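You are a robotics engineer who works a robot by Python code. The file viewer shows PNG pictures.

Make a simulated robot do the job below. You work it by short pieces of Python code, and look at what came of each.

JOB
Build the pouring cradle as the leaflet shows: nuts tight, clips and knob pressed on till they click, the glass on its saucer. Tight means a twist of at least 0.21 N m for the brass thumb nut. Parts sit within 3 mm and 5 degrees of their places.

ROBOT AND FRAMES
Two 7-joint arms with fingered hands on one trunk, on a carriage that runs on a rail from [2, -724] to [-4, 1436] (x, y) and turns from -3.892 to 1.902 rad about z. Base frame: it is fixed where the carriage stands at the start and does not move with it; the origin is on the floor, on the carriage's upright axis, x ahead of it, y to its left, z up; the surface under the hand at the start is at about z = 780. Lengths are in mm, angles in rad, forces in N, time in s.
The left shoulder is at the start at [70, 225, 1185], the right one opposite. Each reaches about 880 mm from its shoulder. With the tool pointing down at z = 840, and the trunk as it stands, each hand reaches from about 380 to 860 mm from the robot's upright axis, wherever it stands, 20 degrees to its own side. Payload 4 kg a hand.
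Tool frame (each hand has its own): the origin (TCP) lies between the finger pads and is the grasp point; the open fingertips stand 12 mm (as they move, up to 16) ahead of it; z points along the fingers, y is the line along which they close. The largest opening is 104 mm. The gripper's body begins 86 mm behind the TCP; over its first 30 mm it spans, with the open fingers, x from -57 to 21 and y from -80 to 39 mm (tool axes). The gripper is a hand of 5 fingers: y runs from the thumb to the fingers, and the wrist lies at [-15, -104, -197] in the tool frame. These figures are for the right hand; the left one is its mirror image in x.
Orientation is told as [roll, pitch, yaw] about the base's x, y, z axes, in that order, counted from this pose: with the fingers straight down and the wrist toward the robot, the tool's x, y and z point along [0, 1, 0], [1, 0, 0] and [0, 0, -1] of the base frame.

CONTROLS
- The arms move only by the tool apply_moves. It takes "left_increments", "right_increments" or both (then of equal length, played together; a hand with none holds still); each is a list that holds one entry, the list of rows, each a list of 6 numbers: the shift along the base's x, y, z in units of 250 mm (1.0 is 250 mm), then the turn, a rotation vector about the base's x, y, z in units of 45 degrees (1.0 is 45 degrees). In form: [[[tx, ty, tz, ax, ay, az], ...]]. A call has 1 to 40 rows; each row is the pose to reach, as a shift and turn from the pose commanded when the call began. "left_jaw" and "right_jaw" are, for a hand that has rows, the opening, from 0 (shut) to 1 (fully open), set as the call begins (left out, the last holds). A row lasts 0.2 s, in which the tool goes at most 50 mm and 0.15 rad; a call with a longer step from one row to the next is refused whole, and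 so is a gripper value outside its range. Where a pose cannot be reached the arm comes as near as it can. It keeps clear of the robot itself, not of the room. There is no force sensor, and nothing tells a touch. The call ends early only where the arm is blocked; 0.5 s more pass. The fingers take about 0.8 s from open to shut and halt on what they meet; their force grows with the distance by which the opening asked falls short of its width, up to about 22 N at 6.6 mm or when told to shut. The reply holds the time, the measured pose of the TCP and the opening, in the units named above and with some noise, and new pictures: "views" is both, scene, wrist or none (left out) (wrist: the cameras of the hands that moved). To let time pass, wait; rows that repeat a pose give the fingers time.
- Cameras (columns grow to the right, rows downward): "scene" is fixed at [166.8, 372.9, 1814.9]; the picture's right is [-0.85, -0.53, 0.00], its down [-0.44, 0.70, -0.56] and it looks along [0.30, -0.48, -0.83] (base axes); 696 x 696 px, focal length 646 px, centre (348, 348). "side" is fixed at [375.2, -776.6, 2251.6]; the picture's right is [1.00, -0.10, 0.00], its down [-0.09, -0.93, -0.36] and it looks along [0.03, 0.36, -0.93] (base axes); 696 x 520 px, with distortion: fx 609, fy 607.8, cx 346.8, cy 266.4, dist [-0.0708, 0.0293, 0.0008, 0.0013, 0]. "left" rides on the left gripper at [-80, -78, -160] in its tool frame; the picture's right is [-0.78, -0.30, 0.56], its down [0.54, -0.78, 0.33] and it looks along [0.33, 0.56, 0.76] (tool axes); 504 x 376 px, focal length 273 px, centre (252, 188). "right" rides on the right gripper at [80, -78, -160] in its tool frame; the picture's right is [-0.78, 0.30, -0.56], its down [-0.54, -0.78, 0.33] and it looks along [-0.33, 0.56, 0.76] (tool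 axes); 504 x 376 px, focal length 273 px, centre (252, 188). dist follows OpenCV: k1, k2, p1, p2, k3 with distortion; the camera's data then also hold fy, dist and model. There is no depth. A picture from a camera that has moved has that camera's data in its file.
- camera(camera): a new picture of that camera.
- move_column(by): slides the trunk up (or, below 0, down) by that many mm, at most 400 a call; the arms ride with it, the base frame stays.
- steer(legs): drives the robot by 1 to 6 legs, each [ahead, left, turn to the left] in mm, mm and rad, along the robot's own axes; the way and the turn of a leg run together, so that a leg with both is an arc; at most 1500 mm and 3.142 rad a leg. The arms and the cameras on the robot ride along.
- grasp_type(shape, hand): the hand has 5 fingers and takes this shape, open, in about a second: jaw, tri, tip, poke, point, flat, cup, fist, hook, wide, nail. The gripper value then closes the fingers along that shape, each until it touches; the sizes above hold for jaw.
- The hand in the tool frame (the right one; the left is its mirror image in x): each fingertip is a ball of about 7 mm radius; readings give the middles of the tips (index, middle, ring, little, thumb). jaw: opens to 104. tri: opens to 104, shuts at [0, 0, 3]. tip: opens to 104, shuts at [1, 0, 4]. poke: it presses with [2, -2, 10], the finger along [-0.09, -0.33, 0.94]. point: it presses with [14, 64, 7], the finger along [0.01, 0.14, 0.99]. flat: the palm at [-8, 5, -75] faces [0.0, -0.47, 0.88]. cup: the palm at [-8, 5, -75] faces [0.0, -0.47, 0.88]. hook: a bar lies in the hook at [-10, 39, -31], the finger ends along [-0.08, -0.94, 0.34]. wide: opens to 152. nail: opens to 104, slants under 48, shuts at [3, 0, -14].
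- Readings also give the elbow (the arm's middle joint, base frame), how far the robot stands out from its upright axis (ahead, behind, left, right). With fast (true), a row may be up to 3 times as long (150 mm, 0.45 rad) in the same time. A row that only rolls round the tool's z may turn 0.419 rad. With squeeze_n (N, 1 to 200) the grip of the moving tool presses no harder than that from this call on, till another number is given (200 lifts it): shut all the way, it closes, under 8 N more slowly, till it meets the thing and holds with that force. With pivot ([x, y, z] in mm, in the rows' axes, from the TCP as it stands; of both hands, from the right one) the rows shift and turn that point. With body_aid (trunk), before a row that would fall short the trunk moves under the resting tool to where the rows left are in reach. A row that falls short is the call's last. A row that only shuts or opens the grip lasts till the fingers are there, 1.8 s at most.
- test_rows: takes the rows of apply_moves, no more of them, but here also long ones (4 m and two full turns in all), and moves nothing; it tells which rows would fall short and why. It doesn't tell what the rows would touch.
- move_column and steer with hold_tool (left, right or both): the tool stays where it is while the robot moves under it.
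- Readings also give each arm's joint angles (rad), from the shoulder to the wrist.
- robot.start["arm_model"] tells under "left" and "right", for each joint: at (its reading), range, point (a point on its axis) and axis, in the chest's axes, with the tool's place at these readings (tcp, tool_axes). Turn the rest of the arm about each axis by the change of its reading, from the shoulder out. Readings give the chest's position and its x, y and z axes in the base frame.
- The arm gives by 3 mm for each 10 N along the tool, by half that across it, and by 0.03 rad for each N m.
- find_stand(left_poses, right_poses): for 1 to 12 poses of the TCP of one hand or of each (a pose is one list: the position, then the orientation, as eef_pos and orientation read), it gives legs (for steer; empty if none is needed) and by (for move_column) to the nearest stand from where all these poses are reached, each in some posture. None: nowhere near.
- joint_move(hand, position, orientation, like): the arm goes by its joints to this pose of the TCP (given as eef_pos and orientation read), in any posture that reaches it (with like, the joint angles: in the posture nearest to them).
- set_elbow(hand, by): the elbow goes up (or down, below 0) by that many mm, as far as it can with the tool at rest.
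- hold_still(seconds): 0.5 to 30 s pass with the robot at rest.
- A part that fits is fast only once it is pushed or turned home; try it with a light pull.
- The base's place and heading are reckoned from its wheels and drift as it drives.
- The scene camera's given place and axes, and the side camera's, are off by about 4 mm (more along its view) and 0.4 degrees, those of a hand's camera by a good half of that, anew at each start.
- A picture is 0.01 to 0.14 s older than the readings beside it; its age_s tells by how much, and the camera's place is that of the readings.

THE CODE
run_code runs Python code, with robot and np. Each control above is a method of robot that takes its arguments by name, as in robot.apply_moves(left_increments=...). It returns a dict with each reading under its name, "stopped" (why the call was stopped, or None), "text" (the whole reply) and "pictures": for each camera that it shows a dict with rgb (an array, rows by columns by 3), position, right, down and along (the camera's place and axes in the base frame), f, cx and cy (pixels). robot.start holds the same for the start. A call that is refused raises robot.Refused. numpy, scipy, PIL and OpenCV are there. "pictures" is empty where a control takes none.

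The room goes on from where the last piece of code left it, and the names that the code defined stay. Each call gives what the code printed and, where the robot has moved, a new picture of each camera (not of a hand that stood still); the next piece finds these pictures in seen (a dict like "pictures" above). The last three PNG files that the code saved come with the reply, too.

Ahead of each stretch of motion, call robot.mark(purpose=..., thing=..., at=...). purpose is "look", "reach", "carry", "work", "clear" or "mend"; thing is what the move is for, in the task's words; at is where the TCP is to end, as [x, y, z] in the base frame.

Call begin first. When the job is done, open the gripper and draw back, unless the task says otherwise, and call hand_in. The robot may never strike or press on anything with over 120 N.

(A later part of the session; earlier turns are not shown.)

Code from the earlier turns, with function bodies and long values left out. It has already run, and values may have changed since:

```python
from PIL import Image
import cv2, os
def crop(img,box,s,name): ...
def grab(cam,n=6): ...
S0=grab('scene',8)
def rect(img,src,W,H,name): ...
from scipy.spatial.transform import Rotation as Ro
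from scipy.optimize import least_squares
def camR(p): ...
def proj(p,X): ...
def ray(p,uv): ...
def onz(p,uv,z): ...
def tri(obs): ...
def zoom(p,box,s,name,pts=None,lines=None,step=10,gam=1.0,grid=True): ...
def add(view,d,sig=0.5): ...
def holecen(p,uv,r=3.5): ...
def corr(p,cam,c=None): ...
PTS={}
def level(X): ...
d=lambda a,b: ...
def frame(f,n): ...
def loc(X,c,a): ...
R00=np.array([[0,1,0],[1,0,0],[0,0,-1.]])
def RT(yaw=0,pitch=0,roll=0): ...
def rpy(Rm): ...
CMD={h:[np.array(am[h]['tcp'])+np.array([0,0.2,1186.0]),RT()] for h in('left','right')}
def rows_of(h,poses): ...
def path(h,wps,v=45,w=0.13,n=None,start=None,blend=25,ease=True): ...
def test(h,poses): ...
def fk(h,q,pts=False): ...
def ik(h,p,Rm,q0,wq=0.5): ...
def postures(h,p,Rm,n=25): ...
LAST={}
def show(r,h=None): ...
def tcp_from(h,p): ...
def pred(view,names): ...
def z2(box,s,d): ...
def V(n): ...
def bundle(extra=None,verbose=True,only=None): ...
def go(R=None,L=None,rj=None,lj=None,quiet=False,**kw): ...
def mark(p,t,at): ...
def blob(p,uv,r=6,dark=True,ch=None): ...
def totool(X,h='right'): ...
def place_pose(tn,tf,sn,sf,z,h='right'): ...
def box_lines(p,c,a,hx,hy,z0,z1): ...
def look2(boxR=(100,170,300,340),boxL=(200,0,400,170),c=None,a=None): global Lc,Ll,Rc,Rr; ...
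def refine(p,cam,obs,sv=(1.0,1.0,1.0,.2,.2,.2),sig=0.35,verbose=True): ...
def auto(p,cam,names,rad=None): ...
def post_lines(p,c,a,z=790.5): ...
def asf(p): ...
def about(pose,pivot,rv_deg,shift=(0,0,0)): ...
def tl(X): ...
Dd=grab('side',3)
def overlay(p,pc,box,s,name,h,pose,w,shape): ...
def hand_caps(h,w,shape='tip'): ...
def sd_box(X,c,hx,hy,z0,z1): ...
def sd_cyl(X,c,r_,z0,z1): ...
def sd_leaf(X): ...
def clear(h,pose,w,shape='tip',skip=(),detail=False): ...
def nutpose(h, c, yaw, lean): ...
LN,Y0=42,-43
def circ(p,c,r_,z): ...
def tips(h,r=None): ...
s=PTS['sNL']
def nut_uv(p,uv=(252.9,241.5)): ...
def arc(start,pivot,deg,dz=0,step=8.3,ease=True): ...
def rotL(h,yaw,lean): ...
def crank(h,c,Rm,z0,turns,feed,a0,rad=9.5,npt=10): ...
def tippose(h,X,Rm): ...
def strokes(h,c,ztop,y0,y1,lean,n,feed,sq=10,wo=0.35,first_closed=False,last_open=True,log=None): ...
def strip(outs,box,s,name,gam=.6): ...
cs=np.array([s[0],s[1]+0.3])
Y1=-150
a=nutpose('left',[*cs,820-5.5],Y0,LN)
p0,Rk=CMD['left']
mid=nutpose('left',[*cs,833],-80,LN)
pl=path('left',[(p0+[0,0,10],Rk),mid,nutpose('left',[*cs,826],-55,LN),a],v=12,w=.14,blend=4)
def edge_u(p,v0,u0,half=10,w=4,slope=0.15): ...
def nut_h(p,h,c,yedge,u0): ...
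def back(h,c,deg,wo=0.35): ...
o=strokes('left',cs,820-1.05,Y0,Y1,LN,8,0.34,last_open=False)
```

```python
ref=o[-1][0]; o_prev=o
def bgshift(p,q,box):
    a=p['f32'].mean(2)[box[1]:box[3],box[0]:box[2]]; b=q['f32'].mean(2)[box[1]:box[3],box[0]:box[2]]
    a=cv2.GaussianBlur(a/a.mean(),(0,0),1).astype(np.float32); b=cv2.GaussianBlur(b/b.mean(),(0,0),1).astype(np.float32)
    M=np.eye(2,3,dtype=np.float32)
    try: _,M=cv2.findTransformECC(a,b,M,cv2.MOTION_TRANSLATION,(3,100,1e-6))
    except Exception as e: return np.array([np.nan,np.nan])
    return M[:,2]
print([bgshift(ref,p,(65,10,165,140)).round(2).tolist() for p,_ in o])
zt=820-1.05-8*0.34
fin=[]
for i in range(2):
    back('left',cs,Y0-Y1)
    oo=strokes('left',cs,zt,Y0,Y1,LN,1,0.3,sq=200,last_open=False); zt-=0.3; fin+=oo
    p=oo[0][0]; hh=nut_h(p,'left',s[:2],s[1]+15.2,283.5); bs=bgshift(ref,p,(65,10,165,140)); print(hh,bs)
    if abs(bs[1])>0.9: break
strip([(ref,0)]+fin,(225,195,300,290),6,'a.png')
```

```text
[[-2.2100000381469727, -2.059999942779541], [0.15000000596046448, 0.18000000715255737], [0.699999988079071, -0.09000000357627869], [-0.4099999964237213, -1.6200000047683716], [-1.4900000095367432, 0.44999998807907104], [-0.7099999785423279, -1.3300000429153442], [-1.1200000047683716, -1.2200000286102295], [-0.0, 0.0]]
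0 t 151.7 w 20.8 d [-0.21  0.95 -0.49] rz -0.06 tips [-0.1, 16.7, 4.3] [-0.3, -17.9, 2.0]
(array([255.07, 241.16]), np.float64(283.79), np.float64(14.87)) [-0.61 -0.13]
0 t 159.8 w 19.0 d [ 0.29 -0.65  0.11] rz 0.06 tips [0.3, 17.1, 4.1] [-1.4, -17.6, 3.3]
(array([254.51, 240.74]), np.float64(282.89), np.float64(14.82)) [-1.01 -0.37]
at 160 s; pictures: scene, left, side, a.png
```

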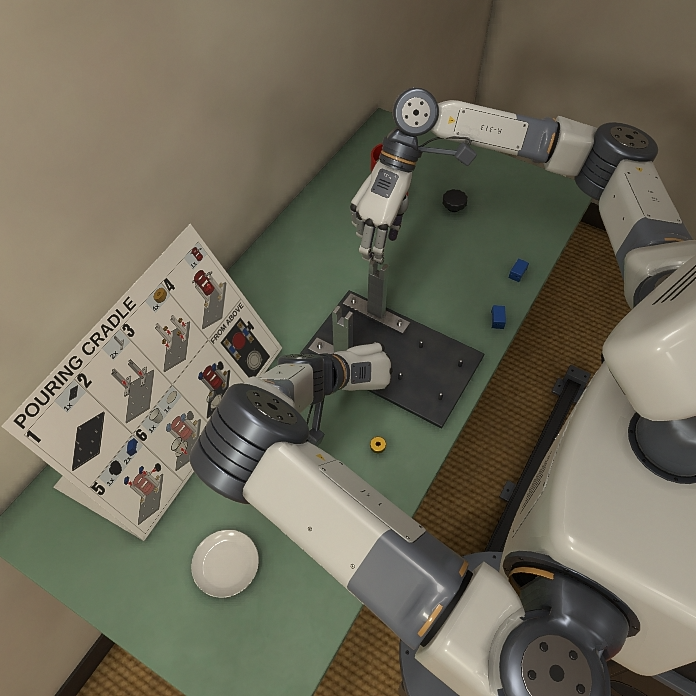

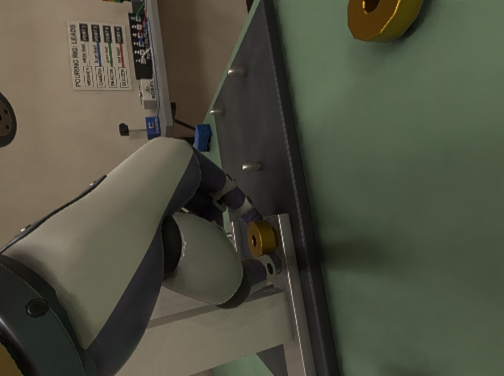

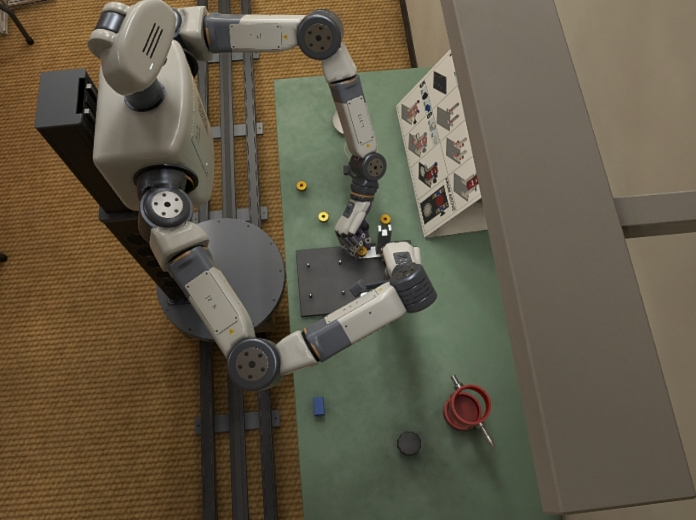

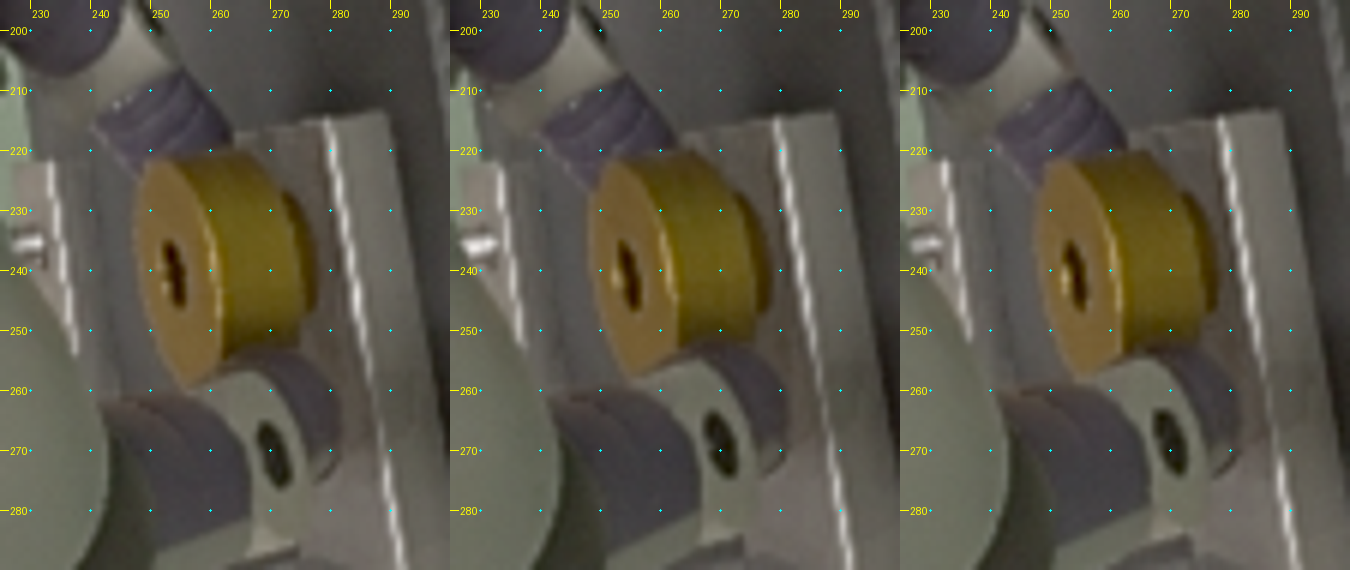

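```python
def G(h,ps,j=None,**kw): return go(ps,None,rj=j,**kw) if h=='right' else go(None,ps,lj=j,**kw)
def relrot(p,q,h):
    """rotation of the hand between two pictures, from tracked scene features (deg about base z)"""
    a=p['rgb'].mean(2).astype(np.uint8); b=q['rgb'].mean(2).astype(np.uint8)
    mask=np.full(a.shape,255,np.uint8)
    poly=np.array([[0,235],[140,125],[200,125],[270,195],[300,260],[295,320],[190,330],[140,376],[0,376]])
    if h=='right': poly[:,0]=504-poly[:,0]
    cv2.fillPoly(mask,[poly.astype(np.int32)],0)
    f=cv2.goodFeaturesToTrack(cv2.GaussianBlur(a,(0,0),1),150,0.03,6,mask=mask)
    g,st,er=cv2.calcOpticalFlowPyrLK(a,b,f,None,winSize=(17,17),maxLevel=2)
    f=f[st[:,0]==1,0]+.5; g=g[st[:,0]==1,0]+.5
    pc=corr(p,h); X=[]
    for u in f:
        d=ray(pc,u); t=(795-pc['position'][2])/d[2] if d[2]<-0.05 else 1200; X.append(pc['position']+d*min(t,1200))
    X=np.array(X); c=CMD[h][0]
    def res(e):
        Q=Ro.from_rotvec(np.radians(e[3:])).as_matrix(); q_=dict(pc); q_['position']=c+Q@(pc['position']-c)+e[:3]
        for k in('right','down','along'): q_[k]=Q@pc[k]
        return np.r_[((proj(q_,X)-g)/0.1).ravel(),e[:3]/1.0,e[3:]/1.0]
    s_=least_squares(res,np.zeros(6),loss='cauchy'); return s_.x
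def release(h,wo=0.35):
    p=grab(h,3); G(h,[tuple(CMD[h])],wo,quiet=True); q=grab(h,3); e=relrot(p,q,h)
    print('  spring-back',e,'-> twist %.2f Nm'%(-np.radians(e[5])/0.03)); return p,q,e
def swing(h,c,deg): return G(h,arc(CMD[h],[c[0],c[1],0],deg,0),quiet=True)
pp=[]
p,q,e=release('left')
for i in range(2):
    if -e[5]>0.3: break
    swing('left',cs,Y0-Y1)
    oo=strokes('left',cs,zt,Y0,Y1,LN,1,0.2,sq=200,last_open=False); zt-=0.2
    p,q,e=release('left'); pp+=[(p,0),(q,0)]
    print(nut_h(p,'left',s[:2],s[1]+15.2,283),nut_h(q,'left',s[:2],s[1]+15.2,283))
strip(pp,(225,195,300,290),5,'a.png')
```

```text
spring-back [-0.16 -0.04 -0.15 -0.03  0.    0.09] -> twist -0.05 Nm
0 t 168.8 w 21.4 d [-0.31  3.95  0.21] rz 0.40 tips [0.3, 18.0, 3.8] [-2.7, -17.4, 2.4]
  spring-back [ 1.14 -3.47 -0.6  -0.18 -0.03 -0.2 ] -> twist 0.12 Nm
(array([254.  , 242.52]), np.float64(281.8), np.float64(14.67)) (array([254.3 , 241.09]), np.float64(282.71), np.float64(14.59))
0 t 177.9 w 17.9 d [-6.81  7.25  0.21] rz -0.29 tips [-3.5, 10.7, 3.1] [-10.2, -7.0, 0.3]
  spring-back [ 6.87 -7.04 -1.21 -0.29 -0.4   0.07] -> twist -0.04 Nm
(array([253.33, 251.24]), np.float64(281.7), np.float64(15.47)) (array([253.86, 241.15]), np.float64(282.14), np.float64(14.49))
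at 179 s; pictures: scene, left, side, a.png
```

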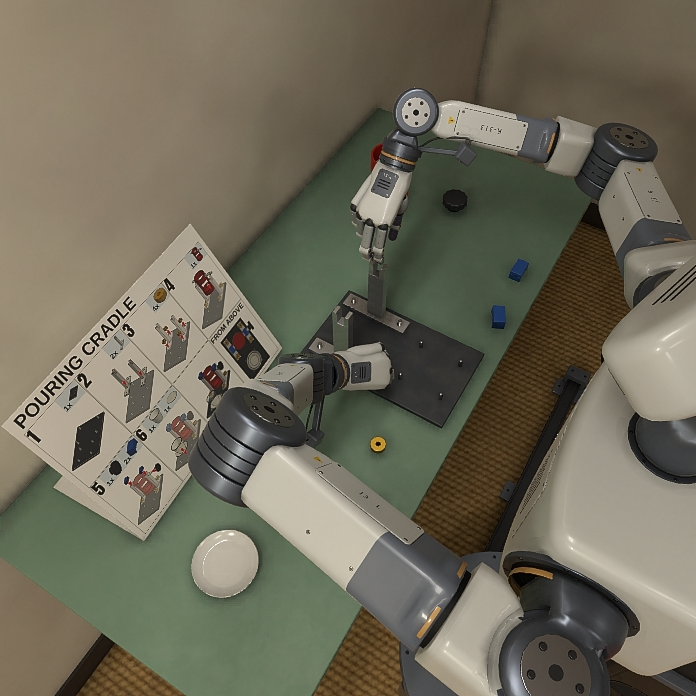

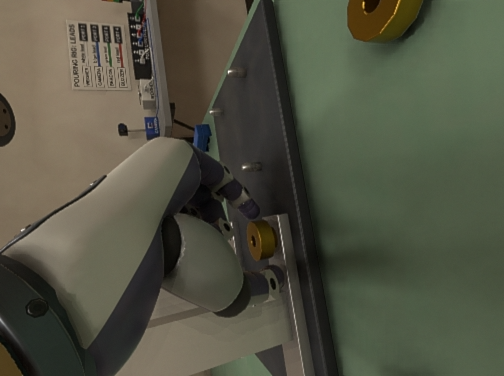

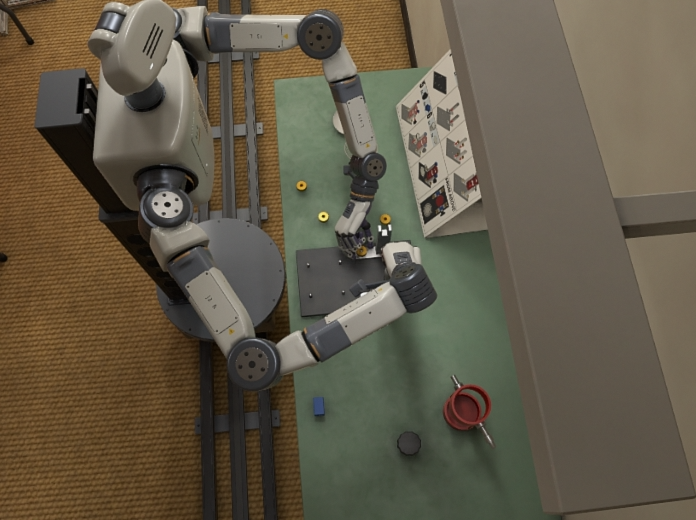

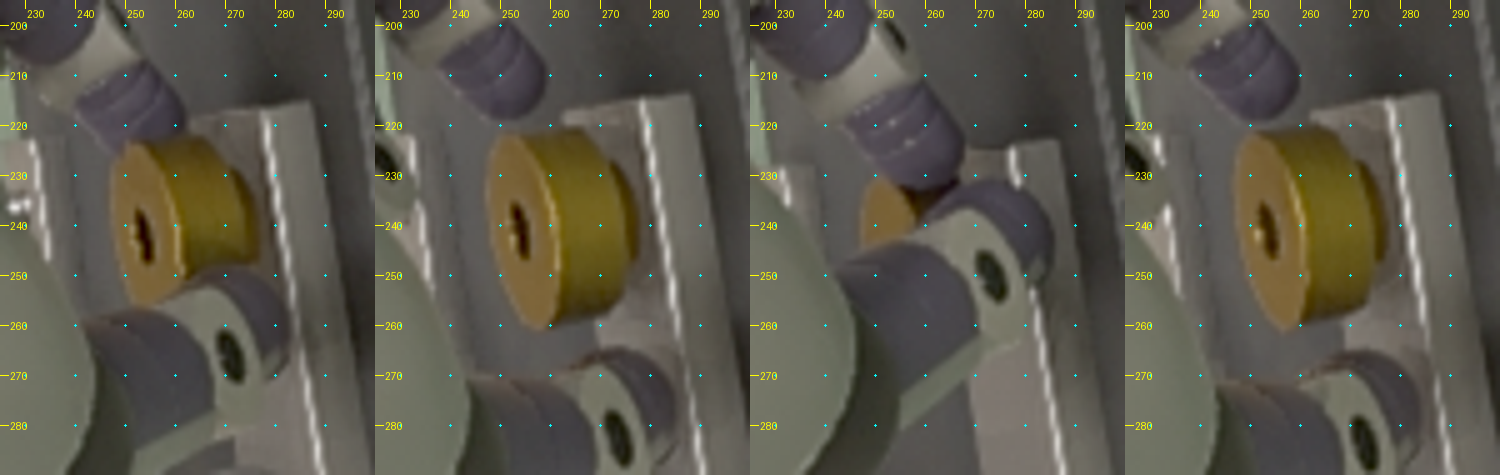

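```python
def platecheck():
    p=grab('scene',3); out=[]
    for k in('pNR','pNL','pFR'):
        u=proj(corr(p,'scene'),PTS[k])[0]; out.append((blob(p,u,3,False)-blob(S0,u,3,False)).round(2).tolist())
    print('plate shift px',out); return p
platecheck()
q_before=q
def twist(h,c,z,yend,deg,lean,bias=0.0):
    a=nutpose(h,[c[0],c[1],z],yend+deg,lean)
    fx=RT(yend+deg/2)[:,0]*(1 if h=='left' else -1)
    a=(a[0]+bias*fx,a[1])
    G(h,path(h,[a],w=.14),quiet=True)
    r=G(h,[tuple(CMD[h])]+arc(CMD[h],[c[0],c[1],0],-deg,0,step=6),0.0,squeeze_n=200,quiet=True)
    print('w',r[h+'_width'],'d',np.array(r[h+'_eef_pos'])-CMD[h][0],'tips',r[h+'_fingertips'][0],r[h+'_fingertips'][4])
    return release(h)
p,q,e=twist('left',cs,809.8,Y1,28,LN,1.0)
strip([(q_before,0),(p,0),(q,0)],(225,195,300,290),6,'a.png')
```

```text
plate shift px [[0.02, 0.01], [-0.01, 0.03], [-0.05, 0.01]]
w 20.8 d [ 1.82 -3.19 -1.26] tips [0.3, 16.8, 4.3] [-0.7, -16.7, 1.5]
  spring-back [-1.49  2.46 -0.15  0.01  0.1  -0.15] -> twist 0.09 Nm
at 185 s; pictures: scene, side, a.png
```

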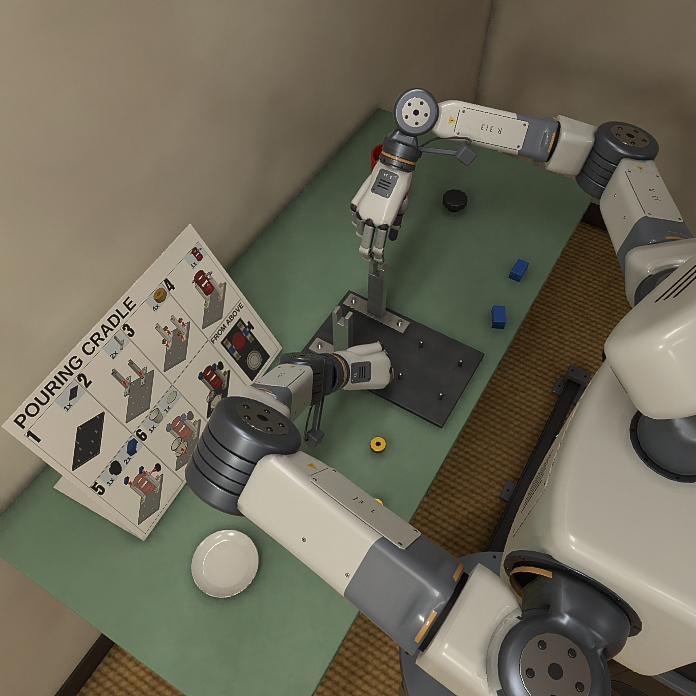

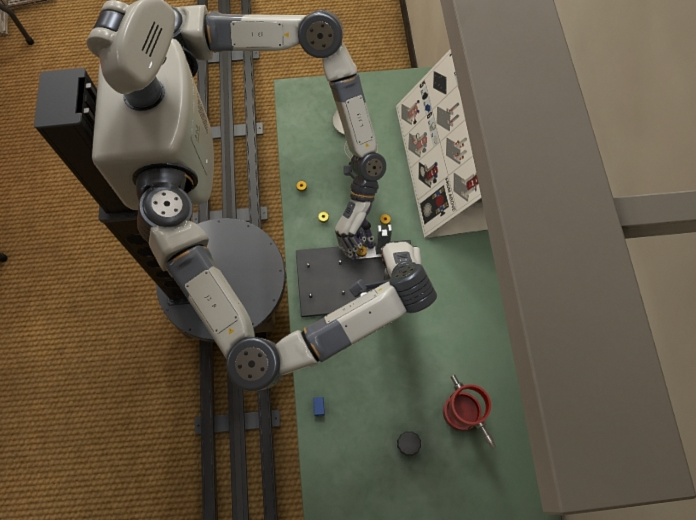

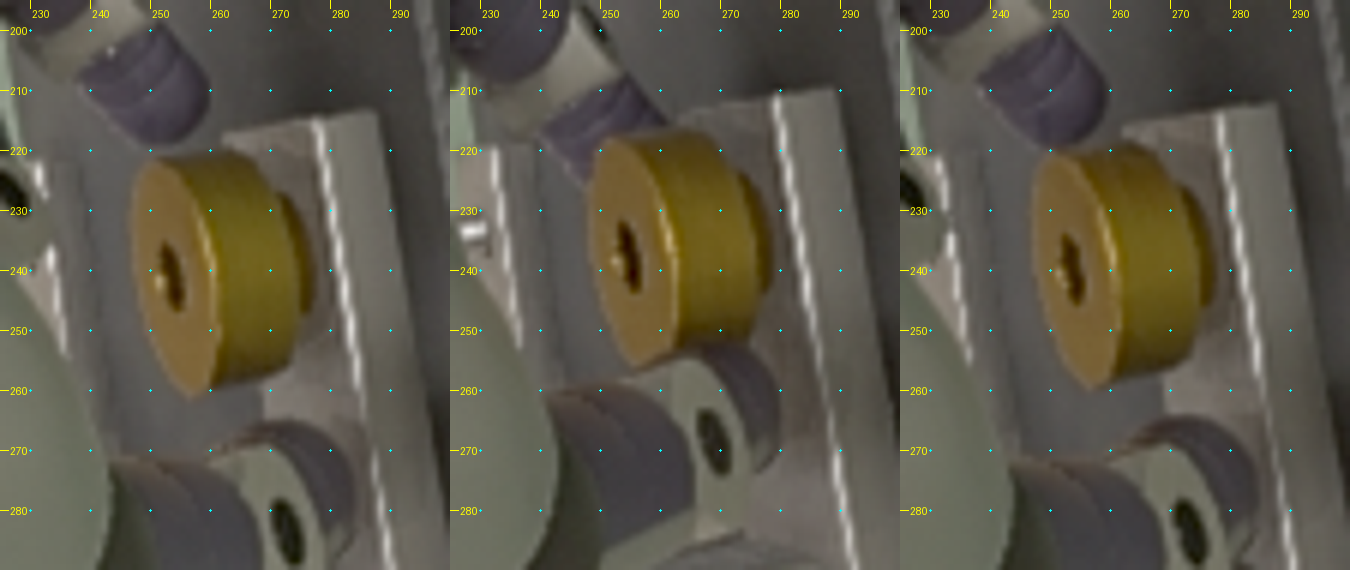

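```python
a=nutpose('left',[*cs,809.0],Y1,LN); a=(a[0]+0.3*RT(Y1)[:,0],a[1])
G('left',[a],quiet=True)
r0=G('left',[a],0.0,squeeze_n=200,views='wrist')
r1=G('left',[(a[0]+[0,0,3],a[1]),(a[0]+[0,0,6],a[1])],views='wrist')
seq=[asf(r1['pictures']['left'])]+[asf(robot.camera(camera='left')['pictures']['left']) for i in range(4)]
p0=asf(r0['pictures']['left'])
print(r0['left_fingertips'][0],r0['left_fingertips'][4],r1['left_fingertips'][0],r1['left_fingertips'][4])
for p in seq: print(p['position']-p0['position'],nut_uv(p,(256,241))-nut_uv(p0,(254,241)),p['age_s'])
strip([(p0,0),(seq[0],0),(seq[-1],0)],(225,195,300,290),6,'a.png')
```

```text
t 187.3 stopped None chest [-0.3, -0.1, 1186.7]
left [ 467.  -181.9  812.2] d [ 0.84 -2.29  0.64] drot [ 0.07 -0.23  0.06] w 19.0 q [1.613, -0.052, -2.375, 1.351, 0.342, 0.485, 0.117]
t 188.2 stopped None chest [2.2, -1.5, 1186.2]
left [ 467.  -182.9  812.5] d [ 0.84 -3.29 -5.06] drot [ 0.29 -0.03 -0.  ] w 18.8 q [1.613, -0.044, -2.36, 1.358, 0.298, 0.48, 0.155]
[-0.6, 16.8, 3.9] [0.4, -18.4, 3.1] [0.2, 15.7, 4.0] [-0.6, -19.5, 3.2]
[ 0.7 -1.2  3.4] [ 2.88 -1.02] 0.027
[ 0.7 -1.2  3.4] [ 2.87 -1.02] 0.027
[ 0.7 -1.2  3.4] [ 2.87 -1.06] 0.027
[ 0.7 -1.2  3.4] [ 2.88 -1.04] 0.027
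[ 0.7 -1.2  3.4] [ 2.86 -1.05] 0.027
at 188 s; pictures: scene, left, side, a.png
```

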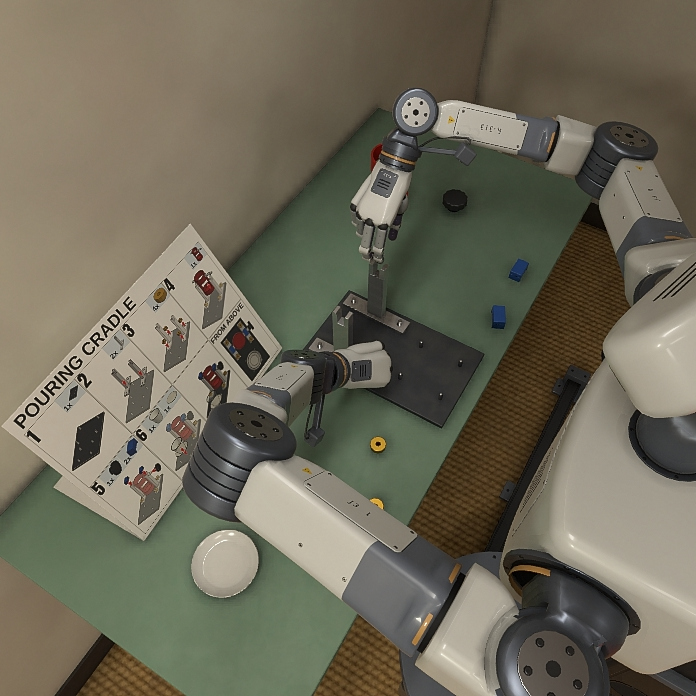

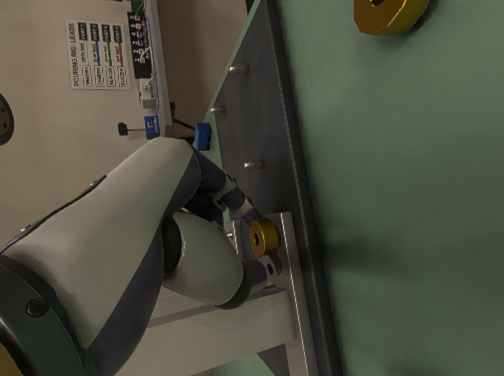

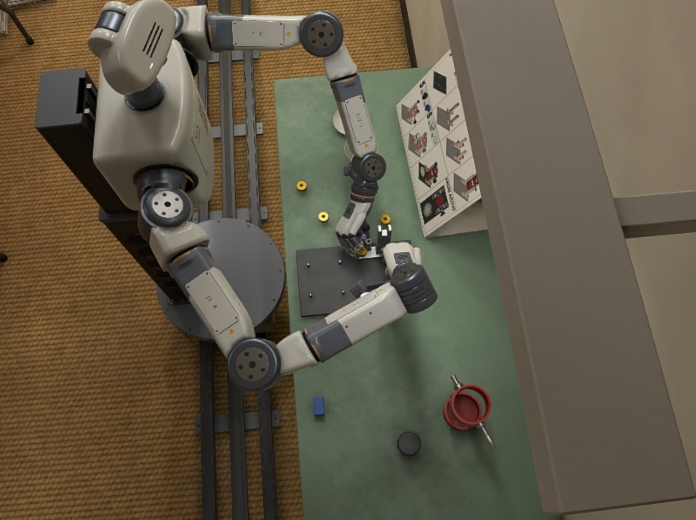

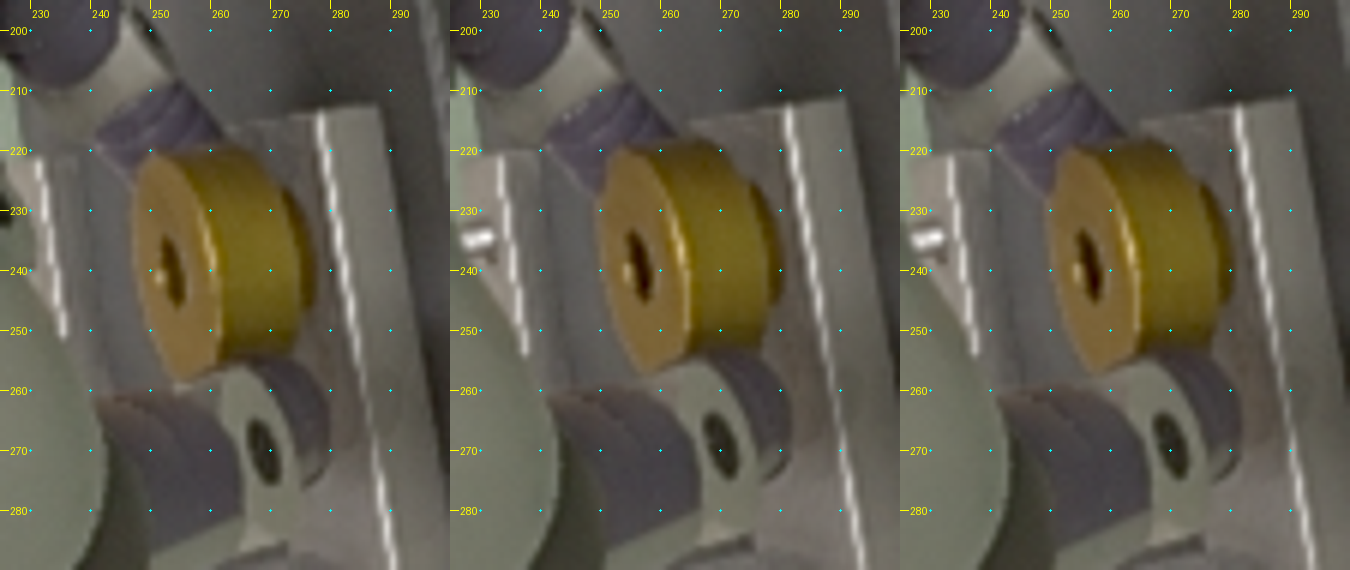

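```python
r=robot.hold_still(seconds=1.0); show(r,'left')
p=grab('left',2); print(p['position']-p0['position'],nut_uv(p,(257,240))-nut_uv(p0,(254,241)))
p,q,e=release('left'); show(dict(LAST),'left'); print(q['position']-p0['position'],nut_uv(q,(261,240))-nut_uv(p0,(254,241)))
strip([(seq[-1],0),(p,0),(q,0)],(225,195,300,290),6,'a.png')
```

```text
t 189.2 stopped None chest [2.2, -1.6, 1186.2]
left [ 467.  -182.8  812.4] d [ 0.84 -3.19 -5.16] drot [ 0.29 -0.03 -0.  ] w 18.8 q [1.611, -0.044, -2.36, 1.356, 0.297, 0.482, 0.154]
[ 0.8 -1.   3.3] [ 2.62 -1.26]
  spring-back [-0.3   2.39  3.94 -0.05 -0.15  0.1 ] -> twist -0.06 Nm
t 190.6 stopped None chest [0.5, -0.3, 1186.7]
left [ 466.7 -179.6  816.5] d [ 0.54  0.01 -1.06] drot [ 0.08 -0.02  0.11] w 36.4 q [1.62, -0.037, -2.358, 1.367, 0.298, 0.48, 0.155]
[-0.7  1.3  6.3] [ 6.45 -1.75]
at 191 s; pictures: scene, left, side, a.png
```

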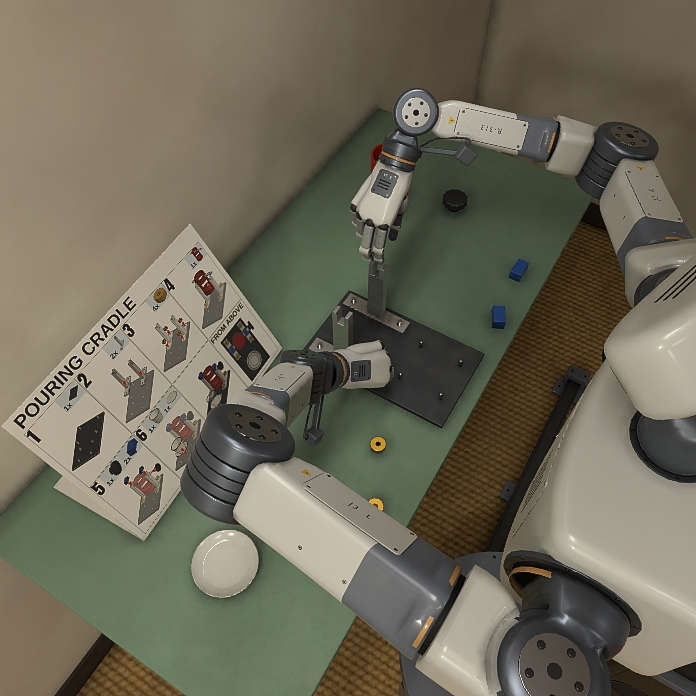

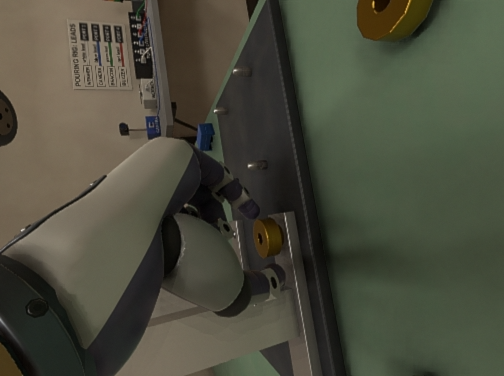

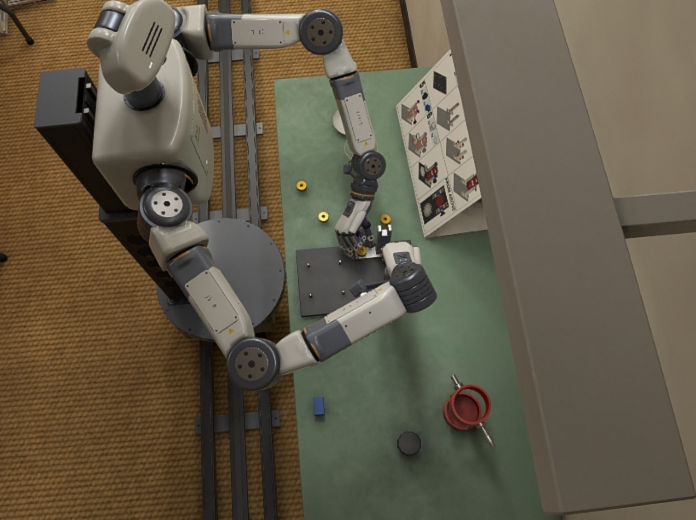

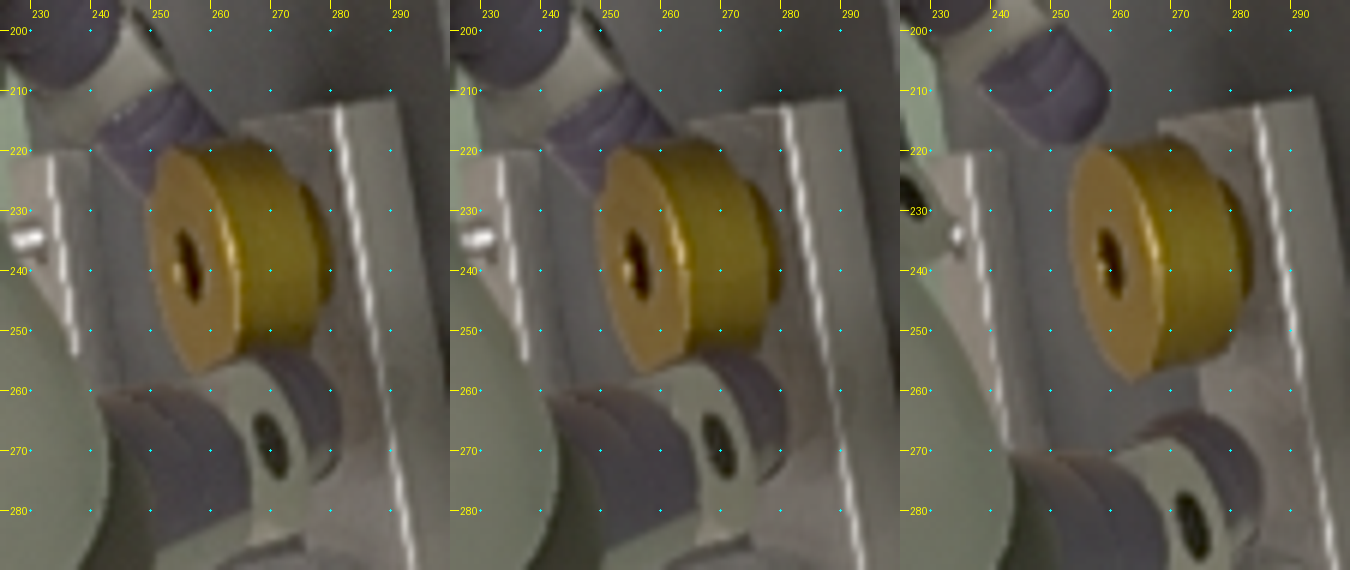

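```python
a=nutpose('left',[*cs,808.7],Y1,LN); a=(a[0]-0.3*RT(Y1)[:,0],a[1])
G('left',path('left',[a],n=2),quiet=True)
r0=G('left',[a],0.0,squeeze_n=200,views='wrist'); p0=asf(r0['pictures']['left']); seq=[(p0,0)]
for dz in (7,11):
    r1=G('left',path('left',[(a[0]+[0,0,dz],a[1])],n=2),views='wrist'); p=asf(r1['pictures']['left']); seq.append((p,0))
    print(dz,r1['left_fingertips'][0],r1['left_fingertips'][4],nut_uv(p,(257,241))-nut_uv(p0,(254,241)),relrot(p0,p,'left'))
p,q,e=release('left'); seq.append((q,0))
strip(seq,(225,195,300,290),5,'a.png')
```

```text
t 193.0 stopped None chest [0.1, -0.6, 1185.8]
left [ 465.  -180.6  809.9] d [-0.86 -1.51 -1.36] drot [ 0.08 -0.02 -0.  ] w 19.9 q [1.583, -0.017, -2.316, 1.358, 0.194, 0.471, 0.22]
t 193.9 stopped None chest [0.8, -2.3, 1186.1]
left [ 465.8 -182.5  813.9] d [-0.06 -3.41 -4.36] drot [ 0.21 -0.01 -0.06] w 19.3 q [1.574, -0.007, -2.293, 1.36, 0.129, 0.468, 0.271]
7 [0.2, 17.0, 3.6] [-0.5, -19.3, 3.0] [ 3.19 -1.66] [ 0.65 -0.35  2.59  0.24  0.01 -0.07]
t 194.7 stopped None chest [0.3, -1.8, 1181.9]
left [ 465.7 -181.7  816.2] d [-0.16 -2.61 -6.06] drot [ 0.31  0.04 -0.06] w 18.8 q [1.587, 0.003, -2.278, 1.377, 0.096, 0.466, 0.307]
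11 [-0.1, 16.3, 4.0] [-0.5, -19.3, 3.0] [-6.05 -3.57] [ 0.29 -1.05  1.06  0.09  0.09 -0.03]
  spring-back [-1.29  2.87  5.03 -0.1  -0.18  0.15] -> twist -0.09 Nm
at 196 s; pictures: scene, left, side, a.png
```

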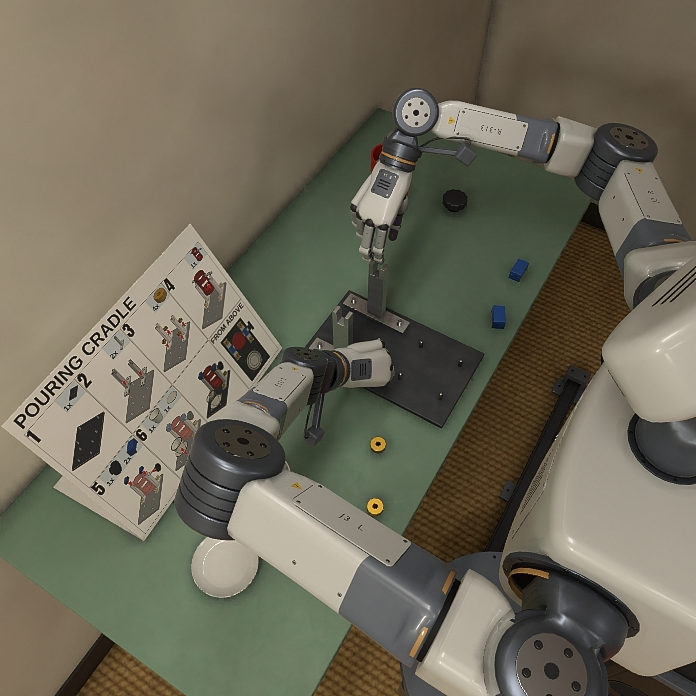

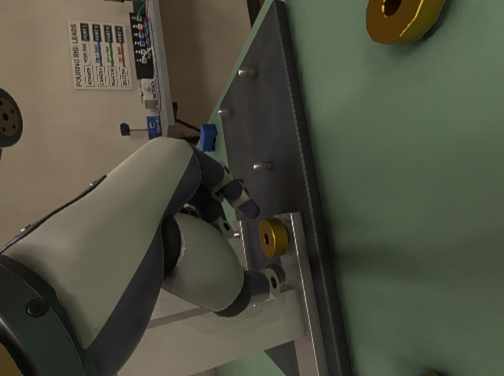

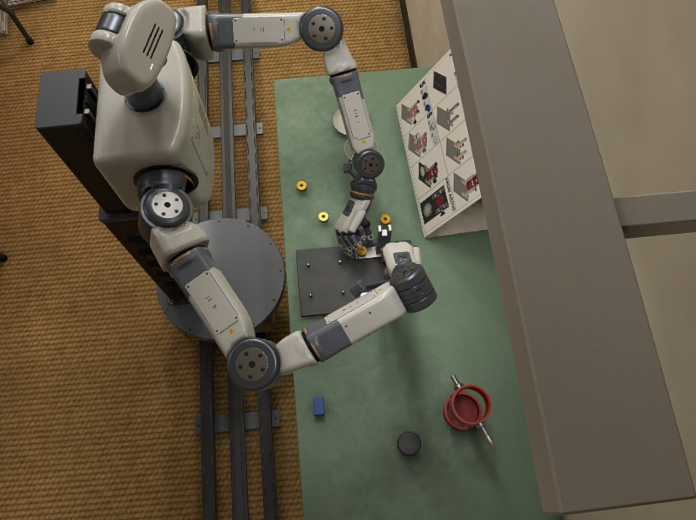

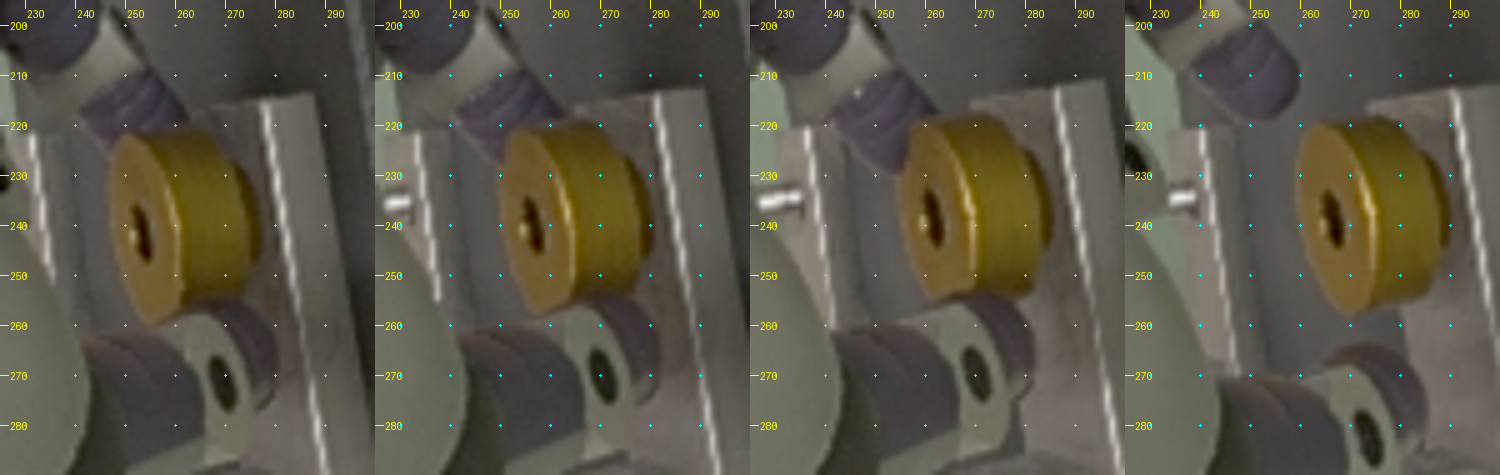

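```python
for ln in (10,14,18,22,26):
    print(ln,[(y,float(clear('left',nutpose('left',[*cs,809.5],y,ln),34,skip=('plate',))[0])) for y in range(-160,-89,10)])
print(clear('left',nutpose('left',[*cs,809.5],-130,18),34,skip=('plate',)))
overlay(Dd,corr(Dd,'side'),(280,80,400,200),7,'b.png','left',([460,-34,935],RT(-45)),103,'tip')
D2=grab('side',3); overlay(D2,corr(D2,'side'),(320,170,420,280),10,'a.png','left',CMD['left'],36,'tip'); zoom(D2,(320,170,420,280),10,'c.png',gam=.7)
```

```text
10 [(-160, -23.9), (-150, -19.3), (-140, -15.4), (-130, -10.9), (-120, -7.6), (-110, -4.9), (-100, -4.6), (-90, -7.1)]
14 [(-160, -17.7), (-150, -12.4), (-140, -7.4), (-130, -3.2), (-120, 0.3), (-110, 2.6), (-100, 1.4), (-90, -1.0)]
18 [(-160, -9.8), (-150, -4.2), (-140, 0.7), (-130, 4.7), (-120, 7.9), (-110, 6.4), (-100, 5.0), (-90, 2.7)]
22 [(-160, -1.7), (-150, 3.7), (-140, 8.5), (-130, 12.4), (-120, 11.8), (-110, 10.1), (-100, 8.9), (-90, 6.6)]
26 [(-160, 2.3), (-150, 7.1), (-140, 11.1), (-130, 15.1), (-120, 15.1), (-110, 13.8), (-100, 12.8), (-90, 10.7)]
(np.float64(4.7), 'postL', [39.0, -22.0, -108.0])
at 196 s; pictures: b.png, a.png, c.png
```

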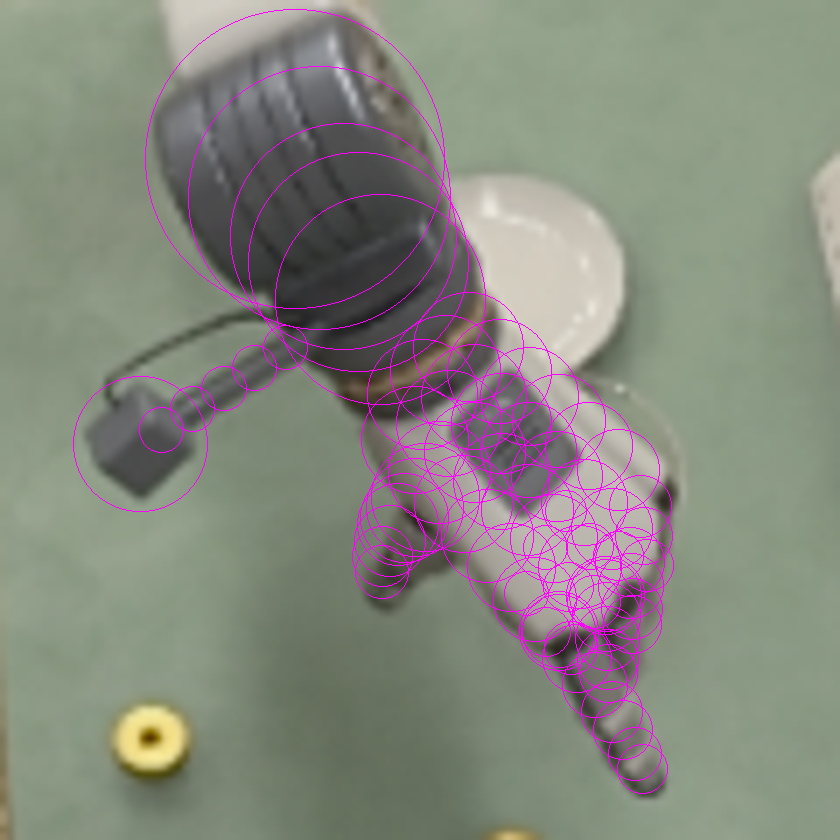

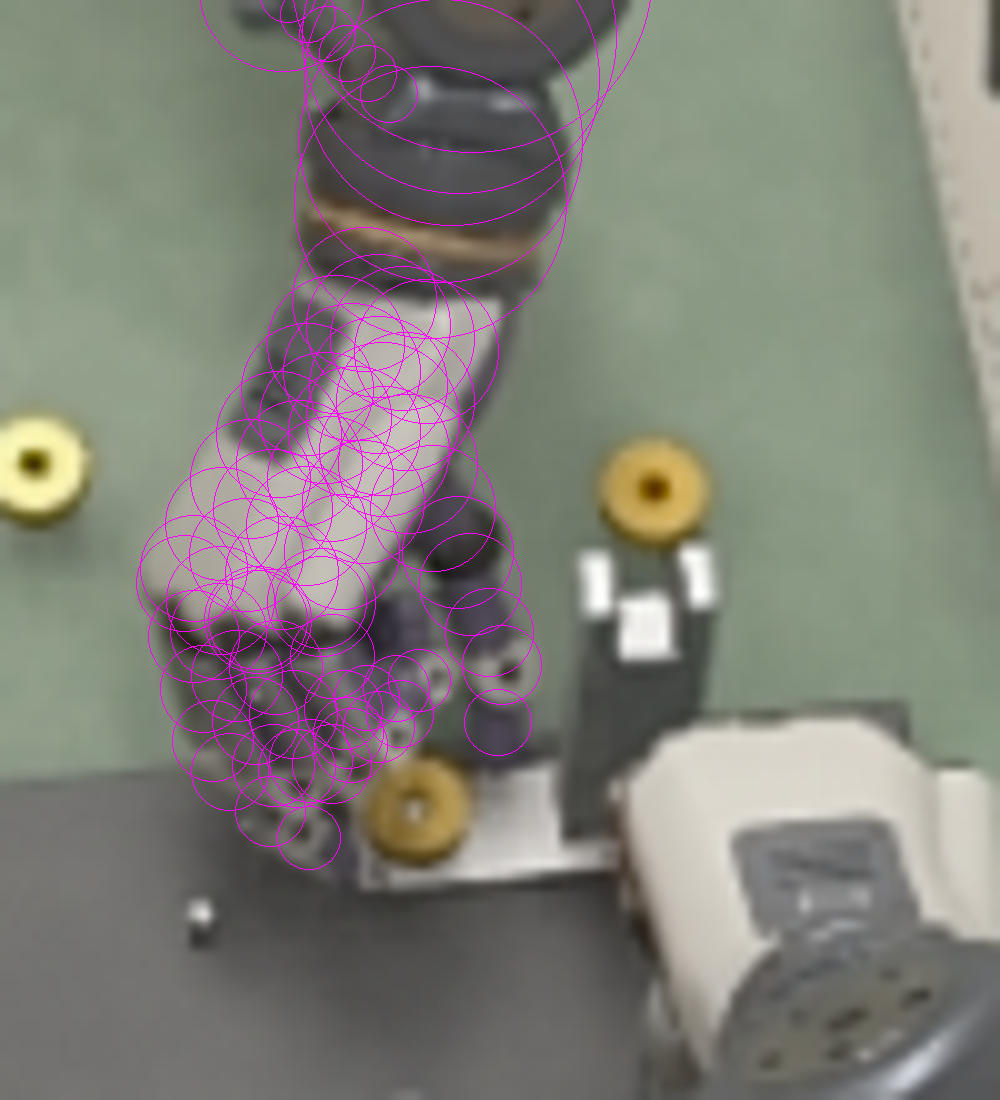

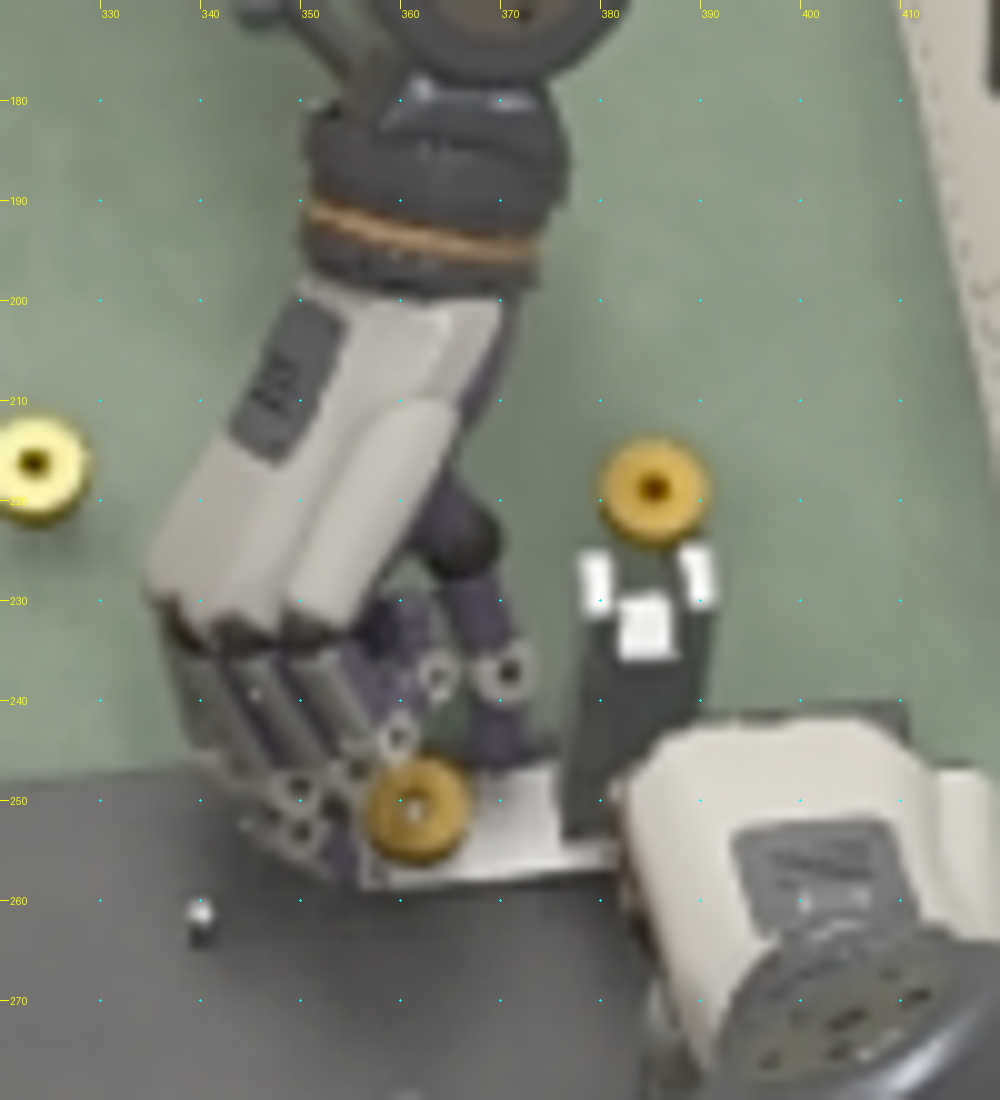

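```python
def slowarc(start,c,deg):
    steps=[]; rest=abs(deg)-6.0
    n=max(1,int(np.ceil(rest/6))); steps=[rest/n]*n+[3,2,1]
    return [about(start,[c[0],c[1],0],[0,0,np.sign(deg)*k]) for k in np.cumsum(steps)]
def twist(h,c,z,y0,deg,lean,bias=0.0,move=True):
    if move:
        a=nutpose(h,[c[0],c[1],z],y0,lean); a=(a[0]+bias*RT(y0)[:,0]*(1 if h=='left' else -1),a[1])
        ps=path(h,[a],w=.14,v=10); print('clear',min(clear(h,q,36,skip=('plate',))[0] for q in ps)); G(h,ps,quiet=True)
    b=grab(h,3)
    r=G(h,[tuple(CMD[h])]+slowarc(CMD[h],c,-deg),0.0,squeeze_n=200,quiet=True)
    print('w',r[h+'_width'],'d',np.array(r[h+'_eef_pos'])-CMD[h][0],'tips',r[h+'_fingertips'][0],r[h+'_fingertips'][4])
    return (b,)+release(h)
b,p,q,e=twist('left',cs,809.8,-105,30,21,0.0)
strip([(b,0),(p,0),(q,0)],(225,195,300,290),6,'a.png')
```

```text
clear 7.9
w 19.1 d [ 3.8  -2.36 -0.78] tips [0.1, 18.4, 3.9] [-2.8, -16.8, 1.6]
  spring-back [-4.28  2.92  0.05  0.07  0.12 -0.45] -> twist 0.26 Nm
at 202 s; pictures: scene, left, side, a.png
```

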